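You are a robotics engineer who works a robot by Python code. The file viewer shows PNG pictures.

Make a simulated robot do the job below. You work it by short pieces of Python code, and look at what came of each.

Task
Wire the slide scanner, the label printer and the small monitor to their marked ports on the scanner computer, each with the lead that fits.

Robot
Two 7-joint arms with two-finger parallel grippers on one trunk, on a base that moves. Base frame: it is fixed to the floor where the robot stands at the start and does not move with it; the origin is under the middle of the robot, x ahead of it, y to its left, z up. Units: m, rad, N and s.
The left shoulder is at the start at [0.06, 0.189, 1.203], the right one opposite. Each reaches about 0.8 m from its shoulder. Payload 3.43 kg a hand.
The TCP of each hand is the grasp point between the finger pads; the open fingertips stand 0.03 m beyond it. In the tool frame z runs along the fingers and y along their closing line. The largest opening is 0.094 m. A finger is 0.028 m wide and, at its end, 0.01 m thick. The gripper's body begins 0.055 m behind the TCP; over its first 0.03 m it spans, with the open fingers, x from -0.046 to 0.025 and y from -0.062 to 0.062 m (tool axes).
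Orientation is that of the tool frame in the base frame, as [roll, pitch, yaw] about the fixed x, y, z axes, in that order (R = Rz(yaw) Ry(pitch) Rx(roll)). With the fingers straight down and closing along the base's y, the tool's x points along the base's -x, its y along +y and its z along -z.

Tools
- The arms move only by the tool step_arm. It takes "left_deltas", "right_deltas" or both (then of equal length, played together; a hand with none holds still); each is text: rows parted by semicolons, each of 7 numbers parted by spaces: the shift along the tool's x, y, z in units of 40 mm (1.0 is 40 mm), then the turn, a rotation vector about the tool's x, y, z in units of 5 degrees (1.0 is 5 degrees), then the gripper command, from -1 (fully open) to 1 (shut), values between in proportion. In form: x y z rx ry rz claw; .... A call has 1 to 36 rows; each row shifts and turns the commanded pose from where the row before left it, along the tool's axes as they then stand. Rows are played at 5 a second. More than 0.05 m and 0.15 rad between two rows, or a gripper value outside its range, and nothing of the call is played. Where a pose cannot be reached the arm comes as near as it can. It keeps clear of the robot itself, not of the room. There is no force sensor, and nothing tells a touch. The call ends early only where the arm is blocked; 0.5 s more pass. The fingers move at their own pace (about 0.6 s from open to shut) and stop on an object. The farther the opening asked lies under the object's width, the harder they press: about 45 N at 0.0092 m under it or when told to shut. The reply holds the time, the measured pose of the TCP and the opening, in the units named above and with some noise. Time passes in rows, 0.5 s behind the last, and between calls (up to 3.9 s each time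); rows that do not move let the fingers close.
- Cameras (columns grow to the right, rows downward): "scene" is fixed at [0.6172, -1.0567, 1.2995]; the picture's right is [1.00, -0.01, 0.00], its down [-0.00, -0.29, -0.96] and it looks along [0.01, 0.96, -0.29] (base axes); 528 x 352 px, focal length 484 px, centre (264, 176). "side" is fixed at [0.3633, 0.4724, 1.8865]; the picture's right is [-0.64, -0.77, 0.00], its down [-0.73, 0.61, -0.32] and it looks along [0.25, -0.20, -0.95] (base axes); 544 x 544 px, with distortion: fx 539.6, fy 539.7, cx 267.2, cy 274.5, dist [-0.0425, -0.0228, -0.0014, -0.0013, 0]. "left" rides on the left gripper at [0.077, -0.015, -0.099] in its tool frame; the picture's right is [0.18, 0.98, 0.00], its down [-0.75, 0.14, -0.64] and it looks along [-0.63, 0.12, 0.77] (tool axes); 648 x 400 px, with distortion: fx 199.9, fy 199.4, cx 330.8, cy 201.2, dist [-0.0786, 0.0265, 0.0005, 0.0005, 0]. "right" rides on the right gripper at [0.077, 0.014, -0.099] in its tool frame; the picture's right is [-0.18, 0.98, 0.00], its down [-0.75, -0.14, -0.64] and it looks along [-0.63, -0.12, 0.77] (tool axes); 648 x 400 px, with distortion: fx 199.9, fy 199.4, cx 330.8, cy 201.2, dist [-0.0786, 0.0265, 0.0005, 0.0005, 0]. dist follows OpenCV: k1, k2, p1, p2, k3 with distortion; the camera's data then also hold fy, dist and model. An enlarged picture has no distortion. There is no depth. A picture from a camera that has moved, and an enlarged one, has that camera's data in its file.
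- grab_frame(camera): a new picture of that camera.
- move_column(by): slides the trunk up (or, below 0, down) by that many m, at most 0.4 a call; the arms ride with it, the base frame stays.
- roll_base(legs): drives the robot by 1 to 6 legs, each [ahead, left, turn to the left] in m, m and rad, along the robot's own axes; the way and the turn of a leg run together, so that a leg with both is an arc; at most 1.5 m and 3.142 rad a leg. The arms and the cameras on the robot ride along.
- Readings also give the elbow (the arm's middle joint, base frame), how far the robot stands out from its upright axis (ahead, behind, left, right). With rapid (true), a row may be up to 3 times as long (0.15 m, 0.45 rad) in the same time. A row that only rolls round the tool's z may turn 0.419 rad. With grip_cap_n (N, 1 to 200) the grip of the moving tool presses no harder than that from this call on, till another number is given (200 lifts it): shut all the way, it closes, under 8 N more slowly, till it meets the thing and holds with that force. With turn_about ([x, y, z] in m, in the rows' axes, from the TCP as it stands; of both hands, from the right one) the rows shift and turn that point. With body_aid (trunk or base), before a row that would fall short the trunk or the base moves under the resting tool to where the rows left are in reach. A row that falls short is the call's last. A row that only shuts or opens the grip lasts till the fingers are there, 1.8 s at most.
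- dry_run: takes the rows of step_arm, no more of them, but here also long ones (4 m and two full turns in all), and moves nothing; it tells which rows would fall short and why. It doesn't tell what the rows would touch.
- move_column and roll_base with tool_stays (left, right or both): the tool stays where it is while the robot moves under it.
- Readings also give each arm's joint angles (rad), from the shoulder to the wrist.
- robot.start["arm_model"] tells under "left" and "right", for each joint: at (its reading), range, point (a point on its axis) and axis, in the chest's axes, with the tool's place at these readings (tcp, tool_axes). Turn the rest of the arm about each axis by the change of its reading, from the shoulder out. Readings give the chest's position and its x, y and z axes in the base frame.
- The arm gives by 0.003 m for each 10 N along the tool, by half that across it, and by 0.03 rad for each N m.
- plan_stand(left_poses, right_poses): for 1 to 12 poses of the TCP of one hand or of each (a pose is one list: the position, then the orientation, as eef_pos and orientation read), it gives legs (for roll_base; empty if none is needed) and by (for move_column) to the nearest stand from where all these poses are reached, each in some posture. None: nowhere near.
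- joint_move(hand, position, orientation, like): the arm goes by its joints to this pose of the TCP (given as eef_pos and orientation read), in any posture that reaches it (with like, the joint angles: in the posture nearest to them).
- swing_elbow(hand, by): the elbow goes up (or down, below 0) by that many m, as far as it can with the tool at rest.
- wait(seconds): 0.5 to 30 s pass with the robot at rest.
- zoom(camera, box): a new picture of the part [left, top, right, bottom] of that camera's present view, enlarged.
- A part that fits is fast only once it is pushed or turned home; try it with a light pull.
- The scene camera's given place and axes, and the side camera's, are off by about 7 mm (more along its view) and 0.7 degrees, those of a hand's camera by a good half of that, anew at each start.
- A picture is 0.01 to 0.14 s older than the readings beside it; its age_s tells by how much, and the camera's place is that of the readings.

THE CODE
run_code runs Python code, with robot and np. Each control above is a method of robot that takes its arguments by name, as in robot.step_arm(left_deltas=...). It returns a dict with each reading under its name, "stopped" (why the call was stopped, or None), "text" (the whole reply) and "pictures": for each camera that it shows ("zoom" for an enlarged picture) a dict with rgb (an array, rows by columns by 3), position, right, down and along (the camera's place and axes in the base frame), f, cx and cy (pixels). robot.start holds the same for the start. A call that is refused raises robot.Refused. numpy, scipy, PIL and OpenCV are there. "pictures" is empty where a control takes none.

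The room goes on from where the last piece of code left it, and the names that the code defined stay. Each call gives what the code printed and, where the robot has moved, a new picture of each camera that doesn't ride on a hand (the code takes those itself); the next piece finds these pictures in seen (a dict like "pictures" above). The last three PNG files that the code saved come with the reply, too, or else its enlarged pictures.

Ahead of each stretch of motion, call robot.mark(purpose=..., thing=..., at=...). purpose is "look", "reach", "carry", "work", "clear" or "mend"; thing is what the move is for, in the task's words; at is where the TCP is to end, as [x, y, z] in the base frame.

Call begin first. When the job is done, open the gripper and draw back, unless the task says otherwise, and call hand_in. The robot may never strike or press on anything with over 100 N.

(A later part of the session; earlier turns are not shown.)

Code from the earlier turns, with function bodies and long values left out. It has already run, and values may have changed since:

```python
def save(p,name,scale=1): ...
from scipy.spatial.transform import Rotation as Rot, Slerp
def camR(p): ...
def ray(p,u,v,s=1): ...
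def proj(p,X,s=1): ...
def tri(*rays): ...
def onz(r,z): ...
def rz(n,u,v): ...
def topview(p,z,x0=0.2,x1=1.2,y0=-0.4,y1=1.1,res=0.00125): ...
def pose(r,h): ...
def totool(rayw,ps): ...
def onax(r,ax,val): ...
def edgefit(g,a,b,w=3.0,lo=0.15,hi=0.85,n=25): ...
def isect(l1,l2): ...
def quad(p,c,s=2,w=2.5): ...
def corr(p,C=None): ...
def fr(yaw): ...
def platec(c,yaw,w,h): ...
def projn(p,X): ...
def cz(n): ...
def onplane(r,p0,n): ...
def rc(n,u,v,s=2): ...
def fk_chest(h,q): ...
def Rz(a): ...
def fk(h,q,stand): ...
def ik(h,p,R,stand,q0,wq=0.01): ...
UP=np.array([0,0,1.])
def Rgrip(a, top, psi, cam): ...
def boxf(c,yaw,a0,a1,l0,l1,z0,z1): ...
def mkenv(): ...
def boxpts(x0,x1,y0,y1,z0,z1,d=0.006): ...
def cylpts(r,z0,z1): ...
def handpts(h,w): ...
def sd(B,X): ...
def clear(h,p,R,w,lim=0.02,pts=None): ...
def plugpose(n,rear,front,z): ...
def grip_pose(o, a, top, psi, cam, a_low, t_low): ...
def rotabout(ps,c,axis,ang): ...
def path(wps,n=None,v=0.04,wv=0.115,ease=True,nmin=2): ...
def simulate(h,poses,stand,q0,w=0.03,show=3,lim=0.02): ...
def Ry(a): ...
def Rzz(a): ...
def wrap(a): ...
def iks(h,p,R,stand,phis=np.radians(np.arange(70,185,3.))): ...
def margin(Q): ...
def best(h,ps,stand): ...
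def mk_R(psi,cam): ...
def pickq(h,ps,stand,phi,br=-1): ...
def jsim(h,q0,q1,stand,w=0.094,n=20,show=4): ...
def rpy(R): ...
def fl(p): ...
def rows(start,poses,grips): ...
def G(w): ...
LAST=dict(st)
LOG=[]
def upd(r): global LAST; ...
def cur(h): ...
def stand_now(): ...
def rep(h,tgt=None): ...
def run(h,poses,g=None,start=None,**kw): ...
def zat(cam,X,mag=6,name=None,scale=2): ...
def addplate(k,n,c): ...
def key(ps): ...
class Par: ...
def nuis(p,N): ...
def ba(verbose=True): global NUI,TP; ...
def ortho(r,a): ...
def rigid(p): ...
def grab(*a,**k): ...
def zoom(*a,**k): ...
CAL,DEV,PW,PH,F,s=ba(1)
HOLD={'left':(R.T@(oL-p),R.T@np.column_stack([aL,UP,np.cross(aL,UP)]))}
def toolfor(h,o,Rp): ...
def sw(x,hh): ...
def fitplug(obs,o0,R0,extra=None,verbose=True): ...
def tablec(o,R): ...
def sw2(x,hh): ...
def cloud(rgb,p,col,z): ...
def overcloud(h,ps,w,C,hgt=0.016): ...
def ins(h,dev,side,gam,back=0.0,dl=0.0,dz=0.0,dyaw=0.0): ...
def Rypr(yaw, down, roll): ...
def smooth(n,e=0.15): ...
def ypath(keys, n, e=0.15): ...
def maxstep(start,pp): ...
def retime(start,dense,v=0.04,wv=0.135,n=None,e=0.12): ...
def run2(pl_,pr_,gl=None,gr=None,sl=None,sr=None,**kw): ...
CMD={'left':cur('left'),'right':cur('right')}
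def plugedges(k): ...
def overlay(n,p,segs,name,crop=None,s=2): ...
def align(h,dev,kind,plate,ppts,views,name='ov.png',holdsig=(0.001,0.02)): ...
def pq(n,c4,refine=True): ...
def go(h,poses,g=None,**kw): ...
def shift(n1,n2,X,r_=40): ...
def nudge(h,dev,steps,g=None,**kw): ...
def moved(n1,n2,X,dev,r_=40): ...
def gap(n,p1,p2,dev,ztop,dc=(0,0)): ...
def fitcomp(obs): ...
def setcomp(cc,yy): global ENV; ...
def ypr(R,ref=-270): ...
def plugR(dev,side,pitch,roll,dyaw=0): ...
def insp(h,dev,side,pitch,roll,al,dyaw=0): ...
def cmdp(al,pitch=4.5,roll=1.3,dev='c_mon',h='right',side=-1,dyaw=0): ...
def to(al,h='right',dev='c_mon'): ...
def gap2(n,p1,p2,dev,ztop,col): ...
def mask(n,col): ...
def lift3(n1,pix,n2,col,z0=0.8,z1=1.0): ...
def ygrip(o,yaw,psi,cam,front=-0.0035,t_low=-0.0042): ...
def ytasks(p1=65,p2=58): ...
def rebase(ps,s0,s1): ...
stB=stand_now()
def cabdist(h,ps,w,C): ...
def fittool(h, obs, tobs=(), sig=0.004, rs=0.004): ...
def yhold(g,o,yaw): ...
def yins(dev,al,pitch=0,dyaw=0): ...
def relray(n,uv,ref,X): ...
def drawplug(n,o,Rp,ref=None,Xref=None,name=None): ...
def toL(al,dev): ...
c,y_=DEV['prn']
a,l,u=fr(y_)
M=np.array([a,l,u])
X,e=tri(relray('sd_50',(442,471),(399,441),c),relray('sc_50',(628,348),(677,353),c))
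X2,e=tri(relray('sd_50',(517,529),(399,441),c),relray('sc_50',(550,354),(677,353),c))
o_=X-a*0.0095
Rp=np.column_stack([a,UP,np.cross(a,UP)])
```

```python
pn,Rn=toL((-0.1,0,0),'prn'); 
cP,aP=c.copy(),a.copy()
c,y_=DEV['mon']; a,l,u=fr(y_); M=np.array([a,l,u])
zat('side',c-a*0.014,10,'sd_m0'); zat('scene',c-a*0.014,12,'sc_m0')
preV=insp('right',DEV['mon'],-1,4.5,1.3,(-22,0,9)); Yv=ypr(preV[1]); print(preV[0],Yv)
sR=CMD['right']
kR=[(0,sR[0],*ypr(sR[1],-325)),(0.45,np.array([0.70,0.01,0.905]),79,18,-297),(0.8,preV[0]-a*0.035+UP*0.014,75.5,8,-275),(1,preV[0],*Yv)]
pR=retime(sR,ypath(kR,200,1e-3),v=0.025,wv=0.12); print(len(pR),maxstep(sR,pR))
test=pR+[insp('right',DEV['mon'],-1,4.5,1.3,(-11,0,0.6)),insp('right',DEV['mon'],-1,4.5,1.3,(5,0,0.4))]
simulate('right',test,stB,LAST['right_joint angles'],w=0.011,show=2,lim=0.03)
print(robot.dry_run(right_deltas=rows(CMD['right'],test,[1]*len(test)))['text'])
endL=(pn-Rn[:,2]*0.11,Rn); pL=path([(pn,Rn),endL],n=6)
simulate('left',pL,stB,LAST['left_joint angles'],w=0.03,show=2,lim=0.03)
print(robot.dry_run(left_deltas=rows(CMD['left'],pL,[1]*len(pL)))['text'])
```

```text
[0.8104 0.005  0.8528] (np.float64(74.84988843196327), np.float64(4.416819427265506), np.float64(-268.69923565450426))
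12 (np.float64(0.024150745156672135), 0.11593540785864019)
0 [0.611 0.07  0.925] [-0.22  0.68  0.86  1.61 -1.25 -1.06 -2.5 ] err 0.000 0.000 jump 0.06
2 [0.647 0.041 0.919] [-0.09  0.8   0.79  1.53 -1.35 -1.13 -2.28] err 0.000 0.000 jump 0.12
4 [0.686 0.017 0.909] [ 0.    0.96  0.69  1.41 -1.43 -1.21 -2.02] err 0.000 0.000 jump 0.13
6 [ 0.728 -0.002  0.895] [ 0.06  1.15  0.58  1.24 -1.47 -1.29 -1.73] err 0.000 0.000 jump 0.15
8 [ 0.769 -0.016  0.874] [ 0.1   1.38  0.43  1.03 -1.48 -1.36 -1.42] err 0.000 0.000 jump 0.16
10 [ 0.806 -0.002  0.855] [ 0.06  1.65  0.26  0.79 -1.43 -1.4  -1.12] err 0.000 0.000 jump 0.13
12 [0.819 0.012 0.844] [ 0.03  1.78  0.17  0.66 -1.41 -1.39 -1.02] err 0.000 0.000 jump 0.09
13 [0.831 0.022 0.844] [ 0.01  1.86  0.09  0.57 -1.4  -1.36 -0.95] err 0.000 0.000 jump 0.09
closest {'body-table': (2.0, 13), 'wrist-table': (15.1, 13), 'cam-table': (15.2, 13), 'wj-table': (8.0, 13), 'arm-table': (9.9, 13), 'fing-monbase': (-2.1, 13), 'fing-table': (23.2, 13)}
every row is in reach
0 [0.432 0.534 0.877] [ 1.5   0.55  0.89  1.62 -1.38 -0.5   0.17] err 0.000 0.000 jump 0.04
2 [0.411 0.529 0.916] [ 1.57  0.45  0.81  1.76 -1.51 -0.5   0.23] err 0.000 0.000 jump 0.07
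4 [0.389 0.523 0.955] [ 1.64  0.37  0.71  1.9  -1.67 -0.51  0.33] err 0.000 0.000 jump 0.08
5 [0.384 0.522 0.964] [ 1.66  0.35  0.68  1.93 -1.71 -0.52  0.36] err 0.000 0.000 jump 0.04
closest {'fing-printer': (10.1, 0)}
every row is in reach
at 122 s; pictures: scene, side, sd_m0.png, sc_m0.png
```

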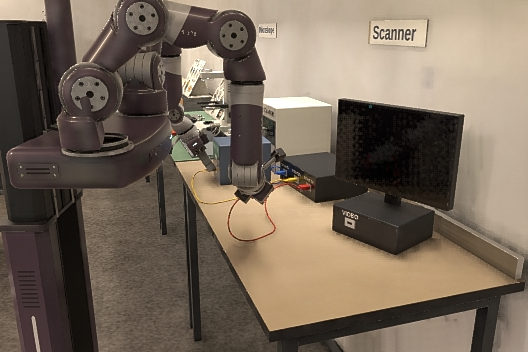

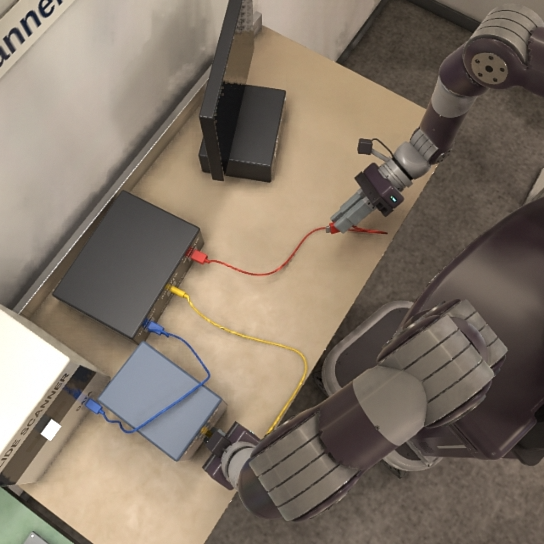

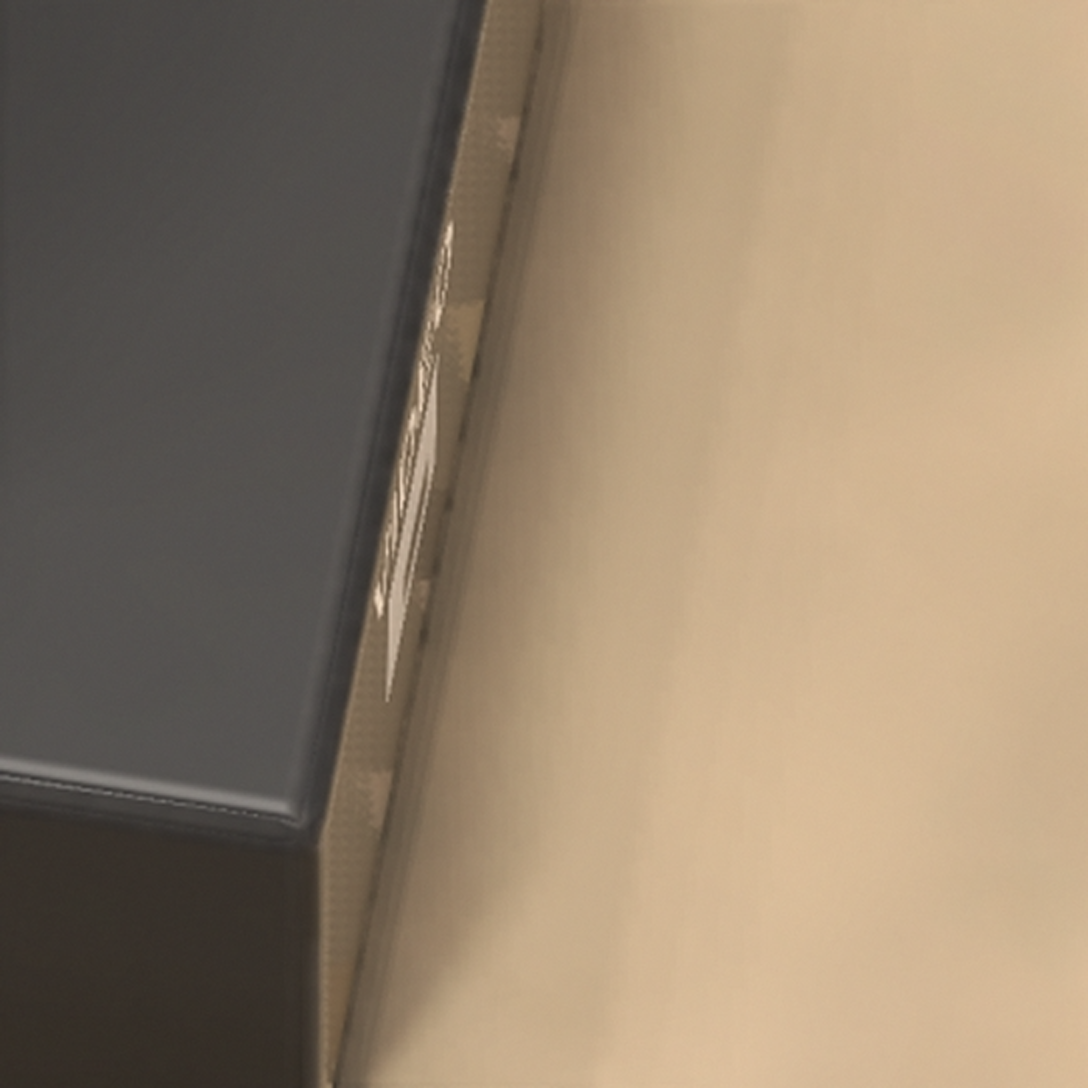

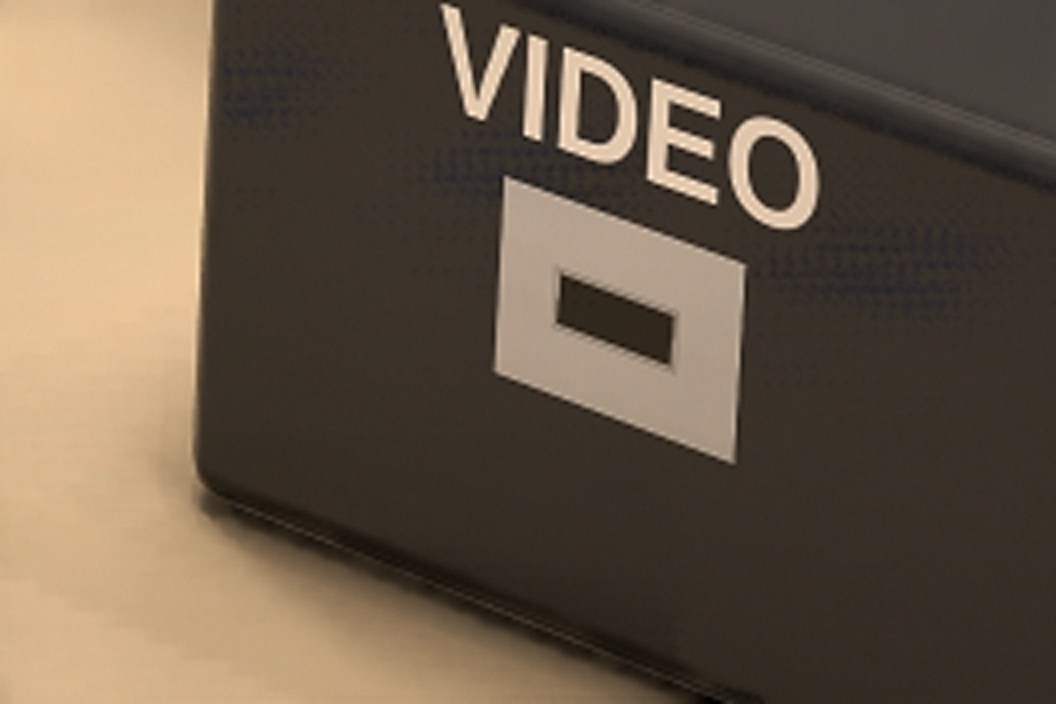

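```python
robot.mark(purpose='clear',thing='printer lead (yellow), printer end',at=fl(endL[0]))
go('left',[(pn,Rn),(pn,Rn)]+pL,[1]+[G(0.03)]*7)
E=np.array([pose(r,'right')[0]-CMD['right'][0] for r in LOG if r['clock']>98.7]); print(np.round(E*1000,1)); print(E.mean(0)*1000)
zat('scene',cP-aP*0.018,14,'sc_53'); zat('left',cP-aP*0.016,4,'l53')
print('plug shift in scene mm',shift('sc_52','sc_53',cP-aP*0.042,14))
```

```text
left p=[0.3847 0.5209 0.9637] w=0.0303 q=[ 1.66  0.33  0.69  1.95 -1.68 -0.52  0.33] err mm [ 0.4 -0.7  0.1] deg [ 0.4  -0.04 -0.19] | stand [ 0.2489  0.0176 -0.003   1.1988] t 124.4 stopped None
[[-0.1  1.  -3.8]
 [ 0.   1.  -3.8]
 [ 0.2  1.2 -3.8]
 [-1.5  0.4 -1.8]
 [-1.3 -0.6 -2.6]
 [ 0.4  0.1 -3.5]
 [ 0.5  1.6 -2.1]
 [ 0.4  1.5 -2. ]
 [ 0.5  1.6 -2.1]
 [ 0.3  1.5 -2. ]
 [-2.8  0.9 -1.9]
 [ 0.8  0.3 -2.6]
 [-2.4  0.1 -2.3]]
[-0.3846  0.8154 -2.6385]
plug shift in scene mm (array([-0.34,  0.27]), 0.87)
at 124 s; pictures: scene, side, sc_53.png, l53.png
```

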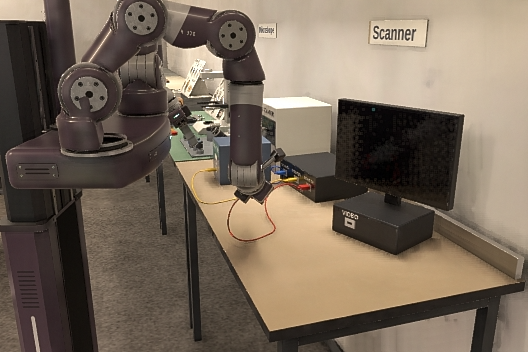

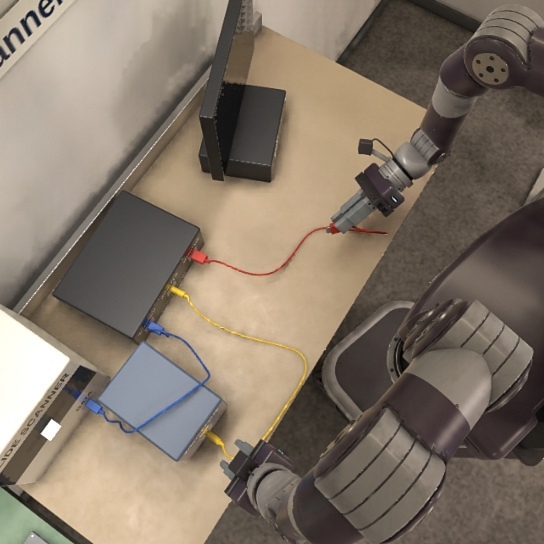

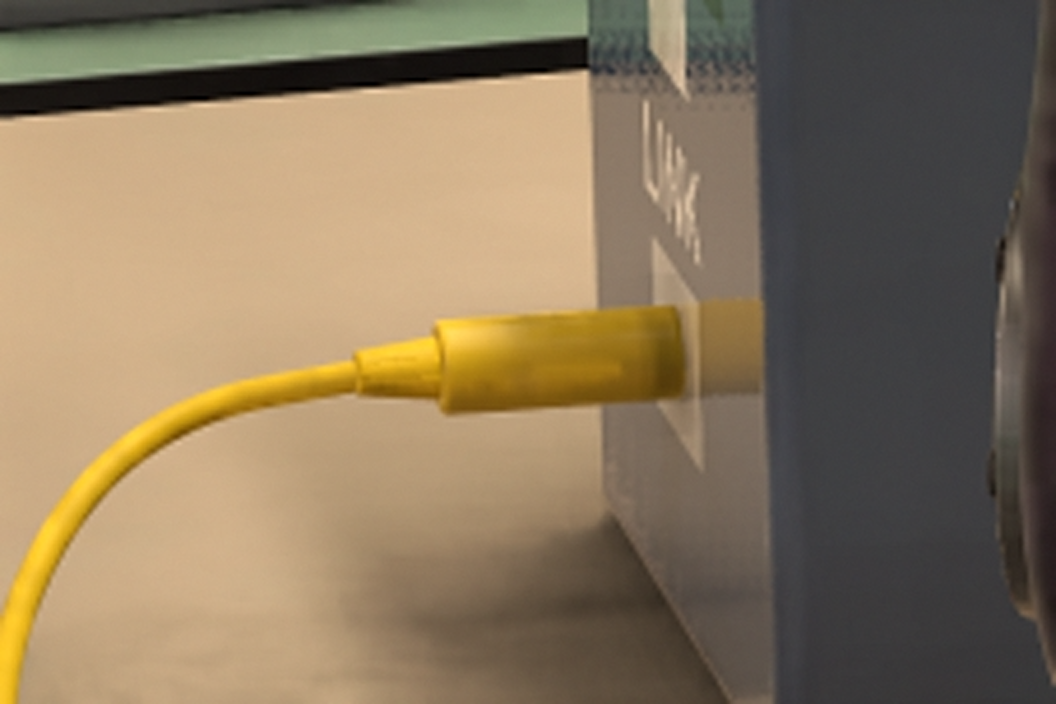

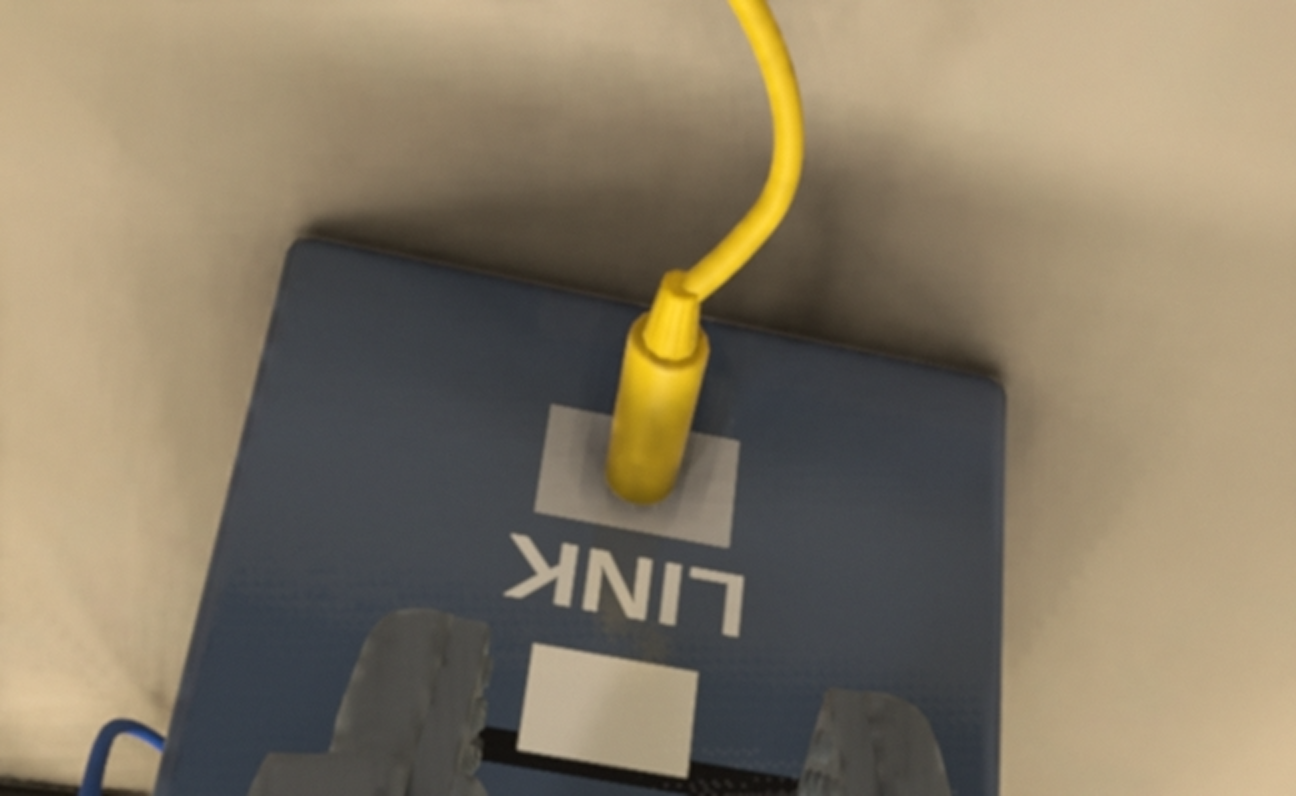

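```python
CMD['right']=(CMD['right'][0]+np.array([-0.0003,0.0008,-0.0015]),CMD['right'][1]); sR=CMD['right']
kR[0]=(0,sR[0],*ypr(sR[1],-325))
pR=retime(sR,ypath(kR,200,1e-3),v=0.023,wv=0.11)
robot.mark(purpose='carry',thing='monitor lead (red) to the monitor VIDEO port',at=fl(insp('right',DEV['mon'],-1,4.5,1.3,(0,0,0.4))[0]))
go('right',pR,1)
zat('side',np.array([0.75,0.03,0.82]),2.5,'sd_54w')
zat('right',c-a*0.012,5,'r54')
zat('side',c-a*0.02,10,'sd_54')
```

```text
right p=[0.8113 0.0049 0.8515] w=0.0108 q=[ 0.05  1.68  0.25  0.73 -1.42 -1.41 -1.08] err mm [ 0.9 -0.1 -1.3] deg [-0.1  -0.37  0.24] | stand [ 0.2489  0.0176 -0.003   1.1998] t 127.3 stopped None
at 127 s; pictures: scene, side, sd_54w.png, r54.png, sd_54.png
```

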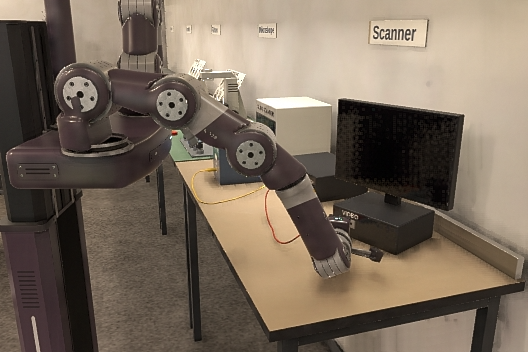

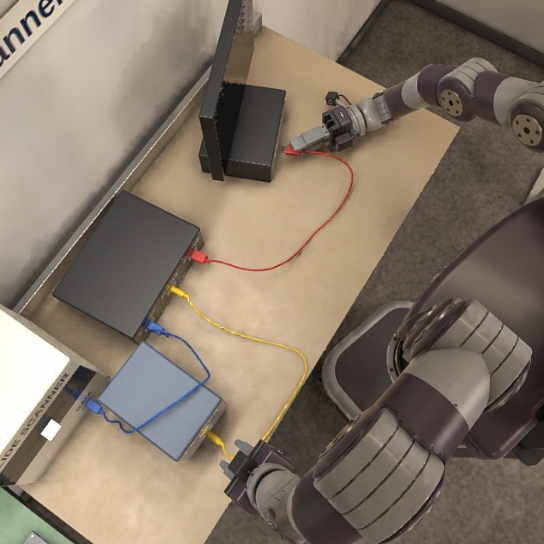

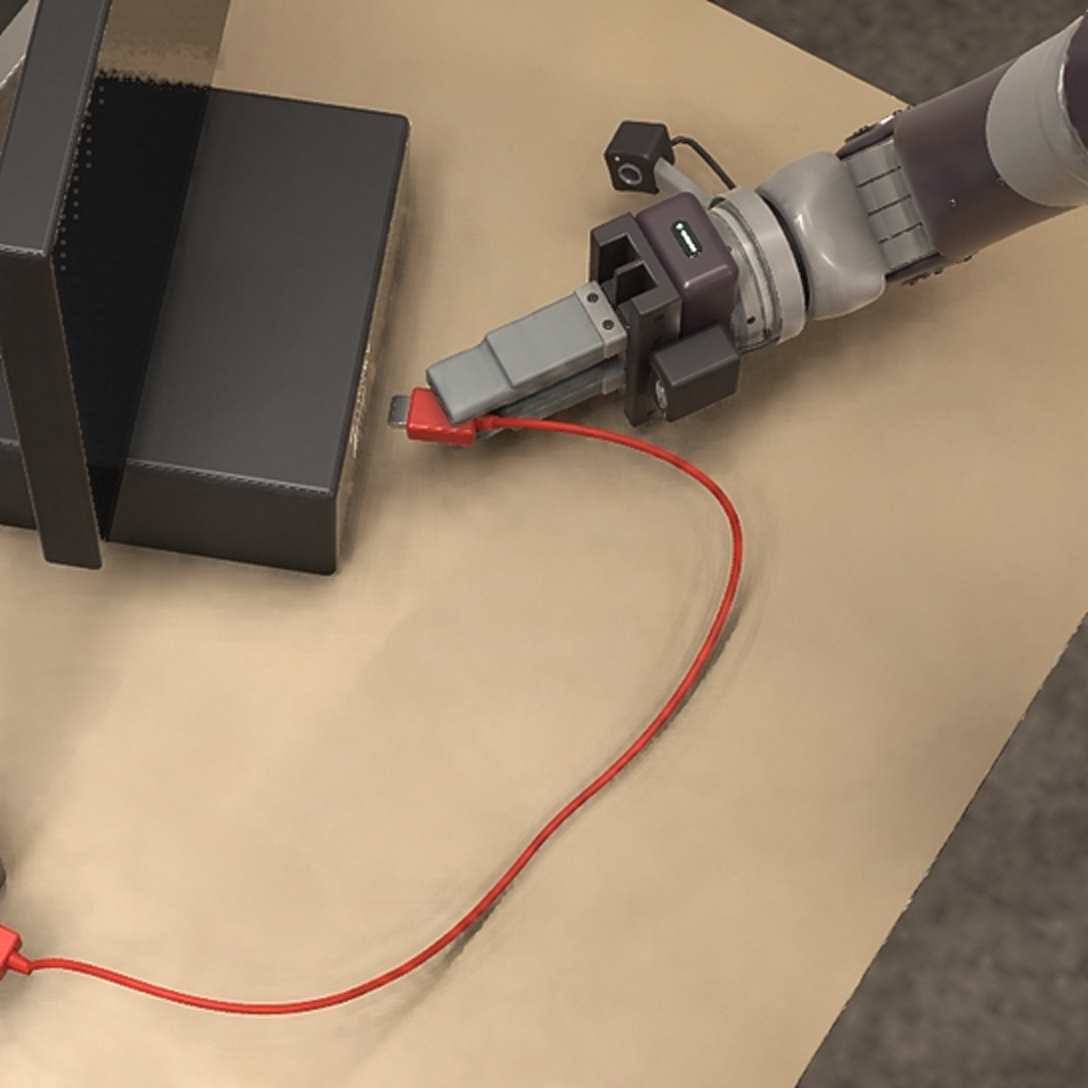

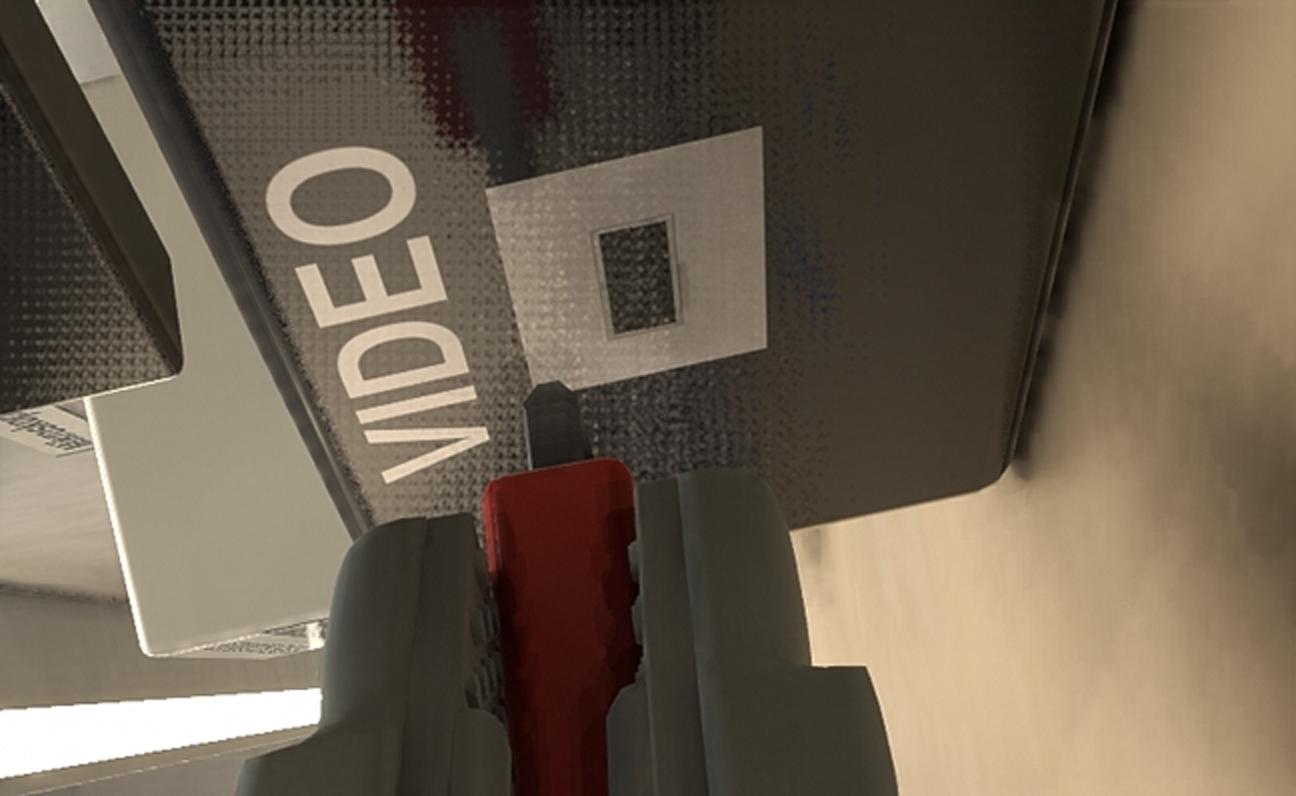

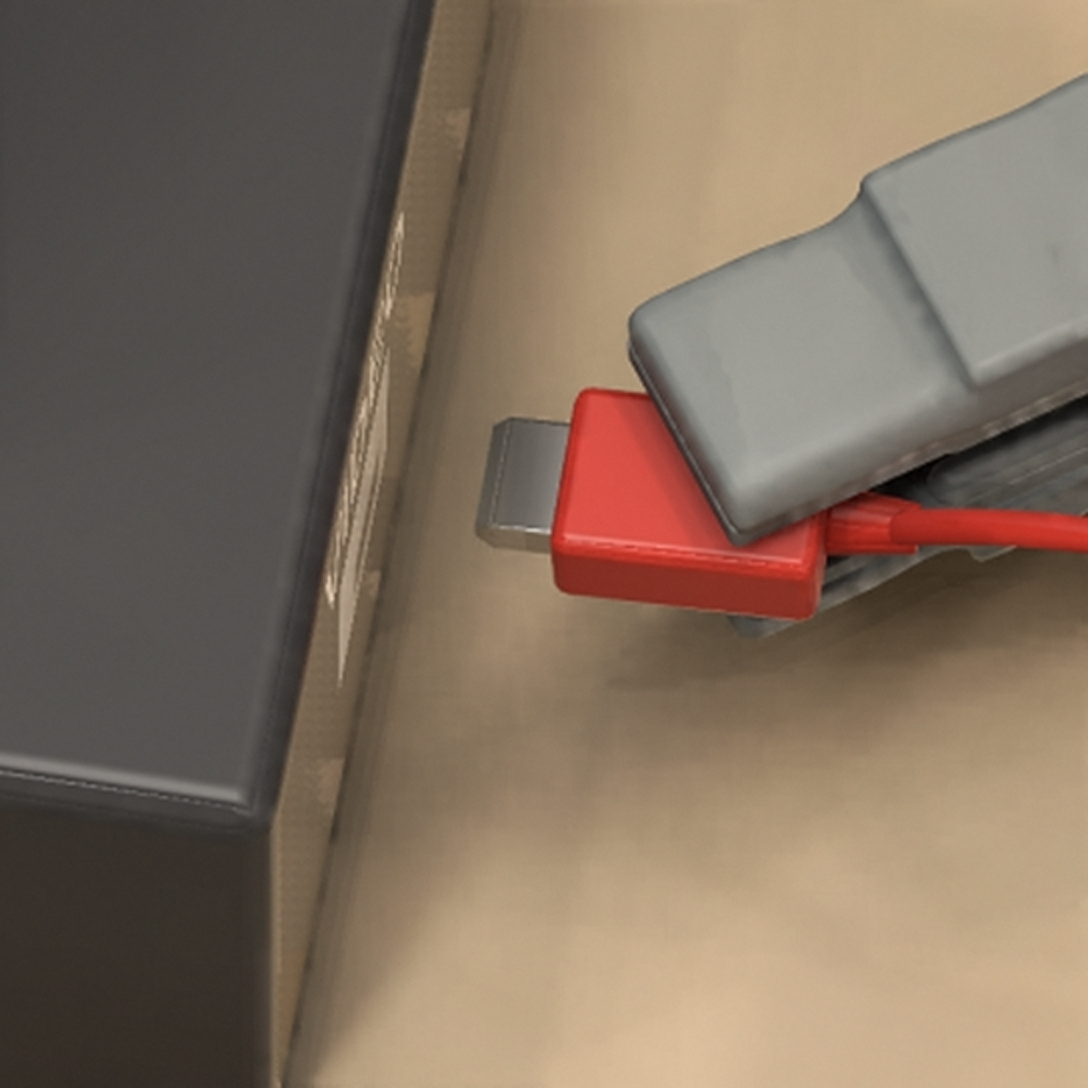

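```python
plate=pq('sd_54',[(337,591),(388,343),(388,446),(339,692)],False)+pq('r54',[(533,397),(486,188),(761,125),(767,348)])
ppts=[('sd_54',(0,10,-5.5),(580,387)),('sd_54',(0,-10,-5.5),(551,541)),('sd_54',(-30,-10,-5.5),(814,566)),('sd_54',(8,7,-2.25),(510,419)),('sd_54',(8,-7,-2.25),(491,526)),
      ('r54',(0,10,-5.5),(481,480)),('r54',(0,10,5.5),(629,455)),('r54',(8,7,-2.25),(524,406)),('r54',(8,7,2.25),(579,400)),('r54',(9.5,5.5,0),(550,382))]
T_,P_,H_=align('right',DEV['mon'],'r',plate,ppts,['r54','sd_54'],holdsig=(0.0007,0.015))
print('cmd vs fit',M@(CMD['right'][0]-T_[0])*1000,np.degrees(Rot.from_matrix(CMD['right'][1]@T_[1].T).as_rotvec()))
```

```text
refined [ 3.   1.7 -1.5  1.1  1.4  0.7  0.1  0.2]
res [ 1.7 -0.7  0.7 -0.9 -0.8  1.1 -0.6  0.4  0.   0.  -0.2  0.7  0.1 -0.1  0.1 -0.7  0.1 -1.3  0.8  0.7  3.2  1.9 -1.5 -1.4 -1.8  0.2  2.1 -0.  -2.   1.3 -0.4
 -1.9 -0.3 -3.4  0.8  4.5]
tool shift mm [-0.2 -1.6  2. ] hold shift [-0.1  0.1 -0.3] [-0.  -0.5  0.3] pix off [-4.6  1.6]
front (a,l,u) mm [-22.89  -1.82   9.74] tip [-13.42  -1.71   8.99] yaw 0.7 pitch -4.5 roll 1.4
cmd vs fit [ 0.5248  1.7694 -0.7541] [ 0.1322  0.3734 -0.1499]
at 127 s; pictures: ov.png
```

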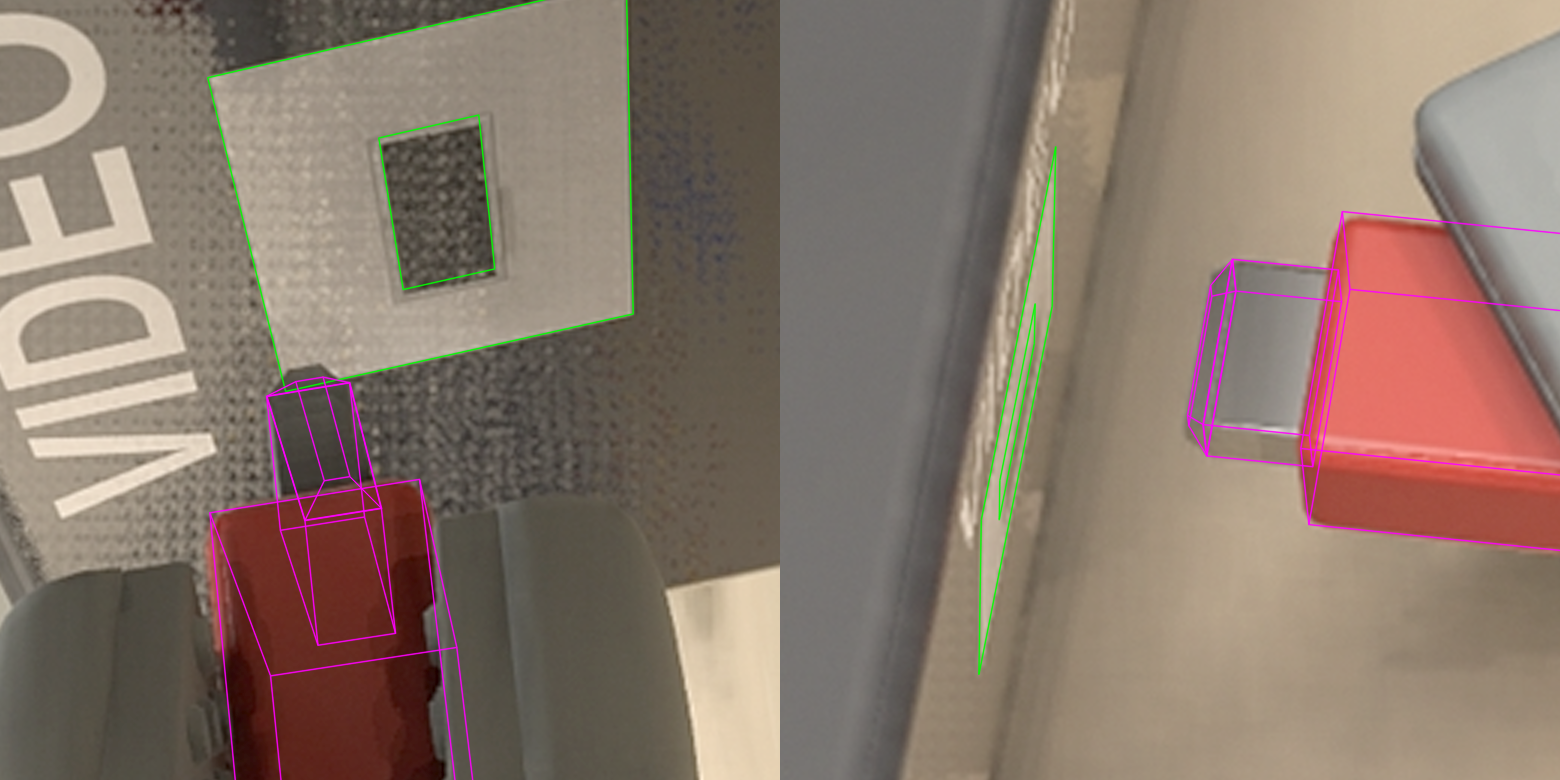

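```python
HOLD['right']=H_; OFF=CMD['right'][0]-T_[0]
pp=path([CMD['right'],cmdp((-15.5,0,2.0),dev='mon'),cmdp((-11.5,0,0.5),dev='mon')],n=4)
robot.mark(purpose='carry',thing='monitor lead (red) to the monitor VIDEO port',at=fl(cmdp((0,0,0.4),dev='mon')[0]))
go('right',pp,1)
zat('right',c-a*0.006,6,'r55')
zat('side',c-a*0.014,10,'sd_55')
```

```text
right p=[0.8181 0.0133 0.8443] w=0.0108 q=[ 0.03  1.76  0.2   0.66 -1.4  -1.39 -1.04] err mm [ 0.6 -0.6  0.8] deg [-0.02 -0.16 -0.05] | stand [ 0.2489  0.0176 -0.003   1.1983] t 128.4 stopped None
at 128 s; pictures: scene, side, r55.png, sd_55.png
```

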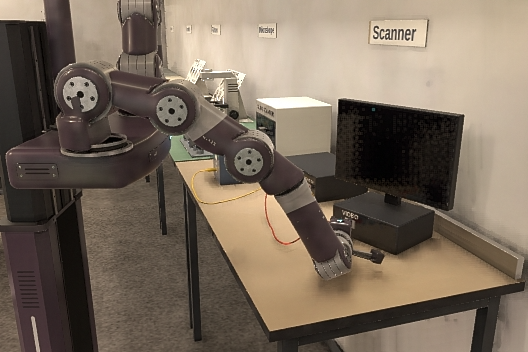

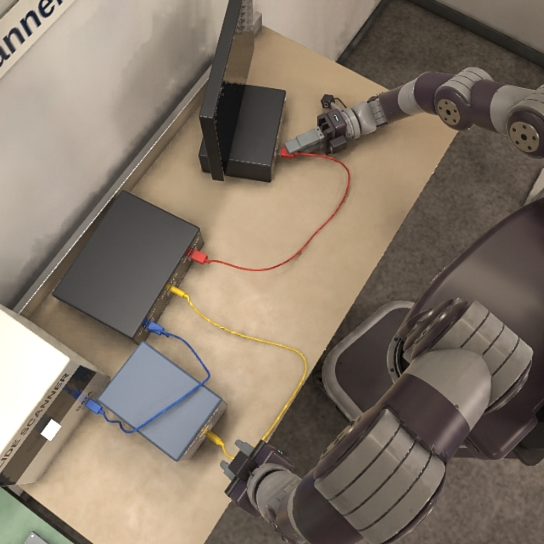

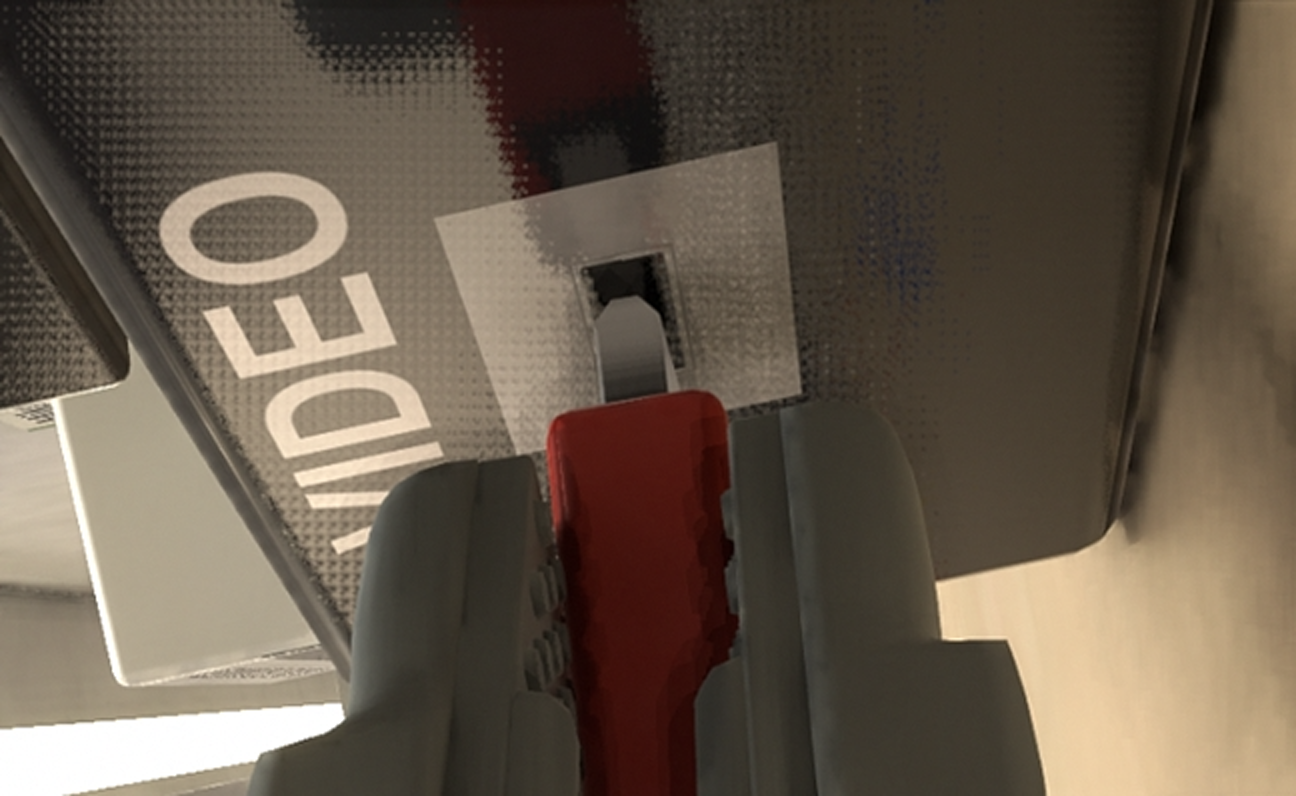

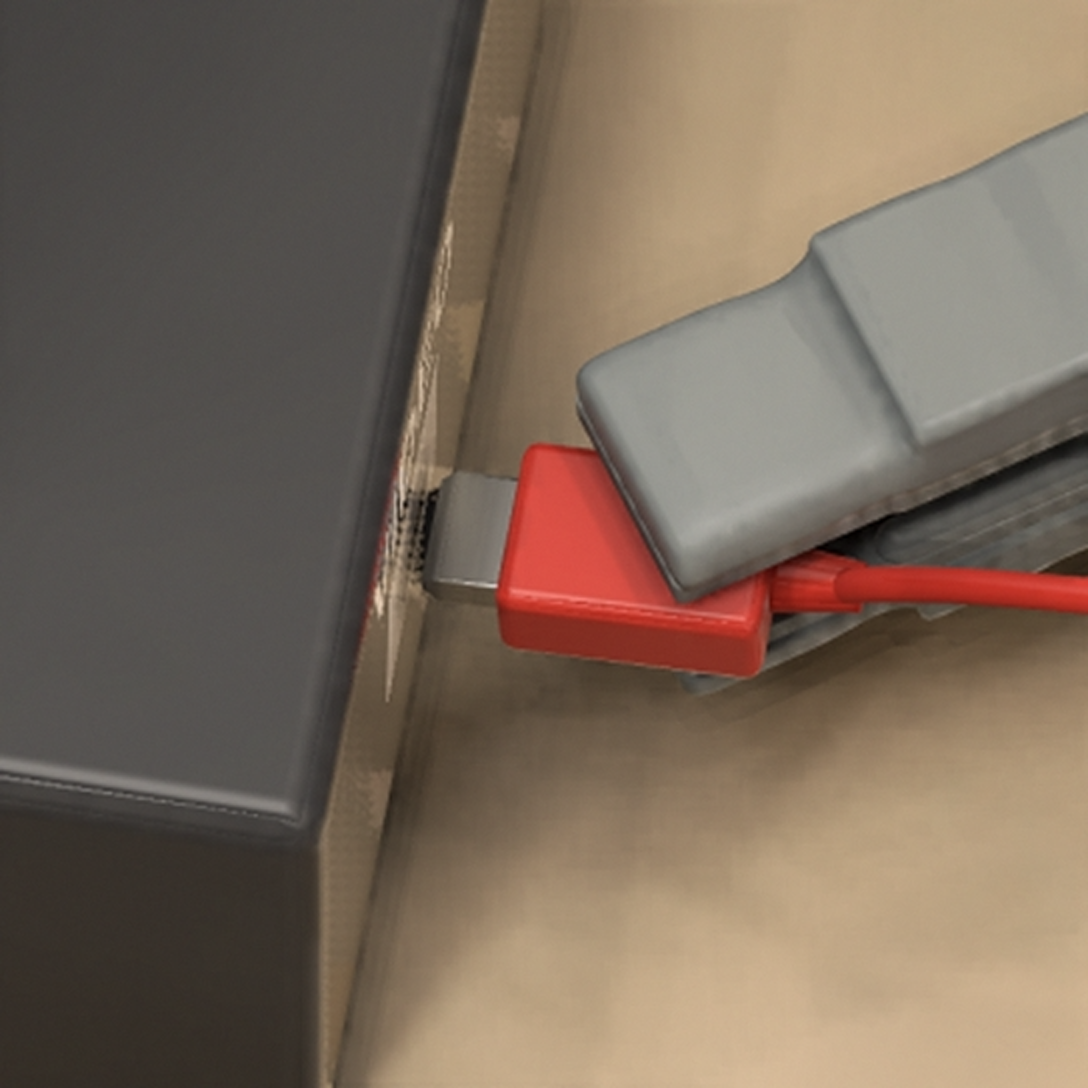

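```python
plate=pq('sd_55',[(388,598),(437,352),(435,457),(387,702)],False)+pq('r55',[(517,455),(434,218),(777,142),(802,394)],False)
ppts=[('sd_55',(0,10,-5.5),(527,443)),('sd_55',(0,-10,-5.5),(497,597)),('sd_55',(-30,-10,-5.5),(759,624)),('sd_55',(8,7,-2.25),(456,474)),('sd_55',(8,-7,-2.25),(438,582)),
      ('r55',(0,10,-5.5),(547,413)),('r55',(0,10,5.5),(722,386)),('r55',(8,7,-2.25),(593,326)),('r55',(8,7,2.25),(659,314)),('r55',(9.5,5.5,0),(626,297))]
T_,P_,H_=align('right',DEV['mon'],'r',plate,ppts,['r55','sd_55'],holdsig=(0.0005,0.01))
print('cmd vs fit',M@(CMD['right'][0]-T_[0])*1000)
```

```text
res [ 0.   1.1  0.6 -1.2  0.3 -0.1 -0.3  0.5  0.   0.  -0.6  0.5  0.3 -0.3 -0.  -0.4 -0.  -1.3  0.4  0.5  2.8  1.4 -1.  -1.2 -2.3 -0.2  0.2  0.5 -3.1  0.7  0.1
 -2.3  0.4 -1.7  0.8  5.6]
tool shift mm [-0.6 -0.9  0.3] hold shift [-0.  -0.1  0.1] [ 0.1 -0.5  0.2] pix off [-4.8  1.1]
front (a,l,u) mm [-11.86   0.7    0.91] tip [-2.39  0.76  0.18] yaw 0.4 pitch -4.4 roll 1.3
cmd vs fit [ 0.9885  1.0816 -1.066 ]
at 128 s; pictures: ov.png
```

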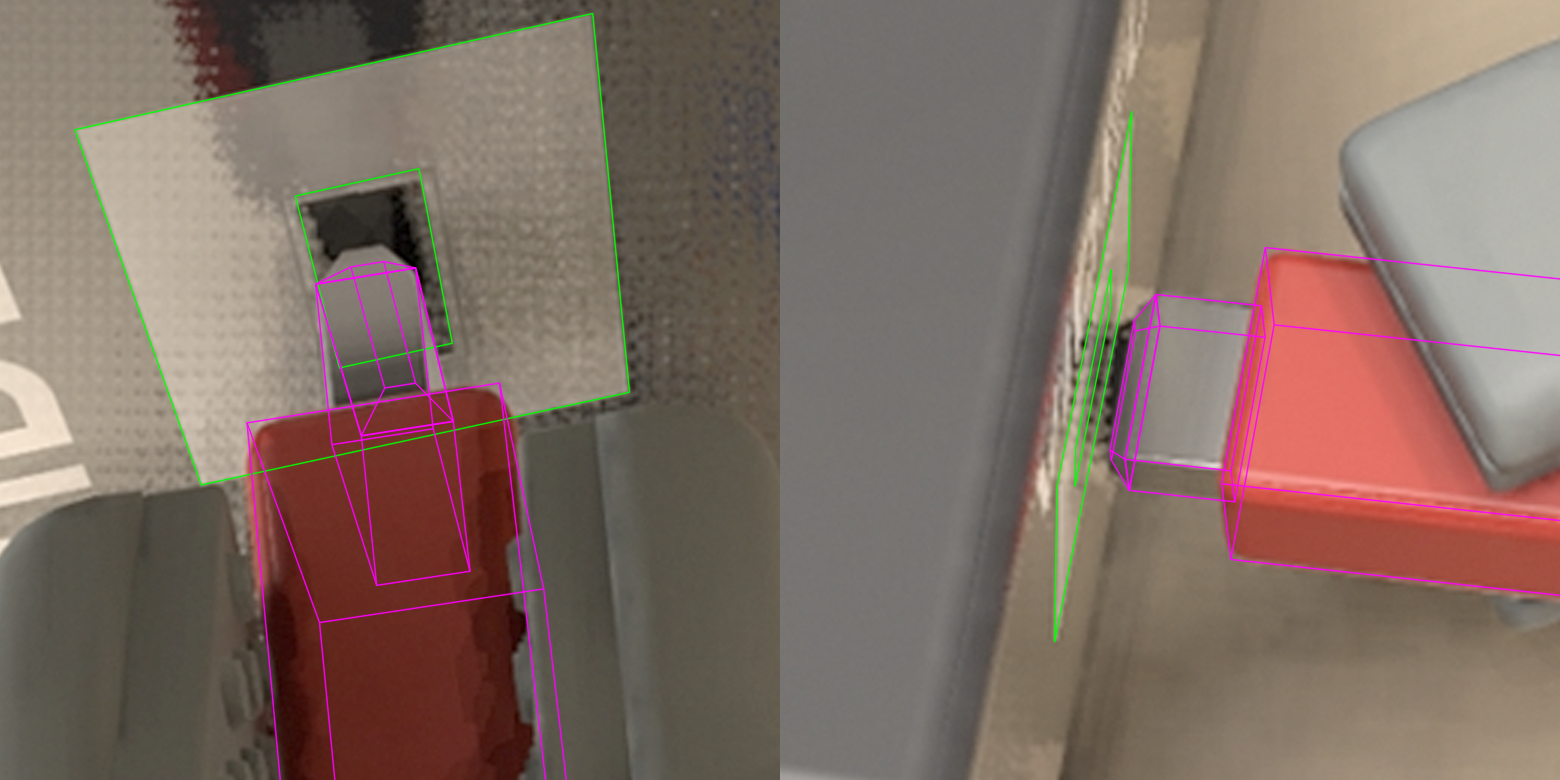

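```python
HOLD['right']=H_; base_cmd=CMD['right']; base_al=np.array([-11.86,0.55,0.91])
def toR(al): return to(al,'right','mon')
robot.mark(purpose='work',thing='monitor lead (red): press home in the monitor VIDEO port',at=fl(toR((0,0,0.4))[0]))
go('right',[toR(v) for v in [(-10.2,0,0.6),(-7,0,0.5),(-3,0,0.4),(0.5,0.1,0.4),(2.6,0.5,0.4),(3.6,0.7,0.4)]],1,grip_cap_n=24)
zat('side',c-a*0.014,10,'sd_56')
zat('right',c-a*0.003,6,'r56')
print('monitor',moved('sd_55','sd_56',c+l*0.056+a*0.003+u*0.033,DEV['mon'],40))
print(M@(CMD['right'][0]-cur('right')[0])*1000)
```

```text
right p=[0.8259 0.0201 0.8451] w=0.0109 q=[ 0.02  1.82  0.15  0.6  -1.41 -1.36 -0.98] err mm [-3.4 -3.8  2.1] deg [-0.32  0.05  0.25] | stand [ 0.2488  0.0176 -0.003   1.1992] t 129.9 stopped None
monitor (array([0.11, 0.14]), 0.98)
[ 5.0705  0.7595 -2.1173]
at 130 s; pictures: scene, side, sd_56.png, r56.png
```

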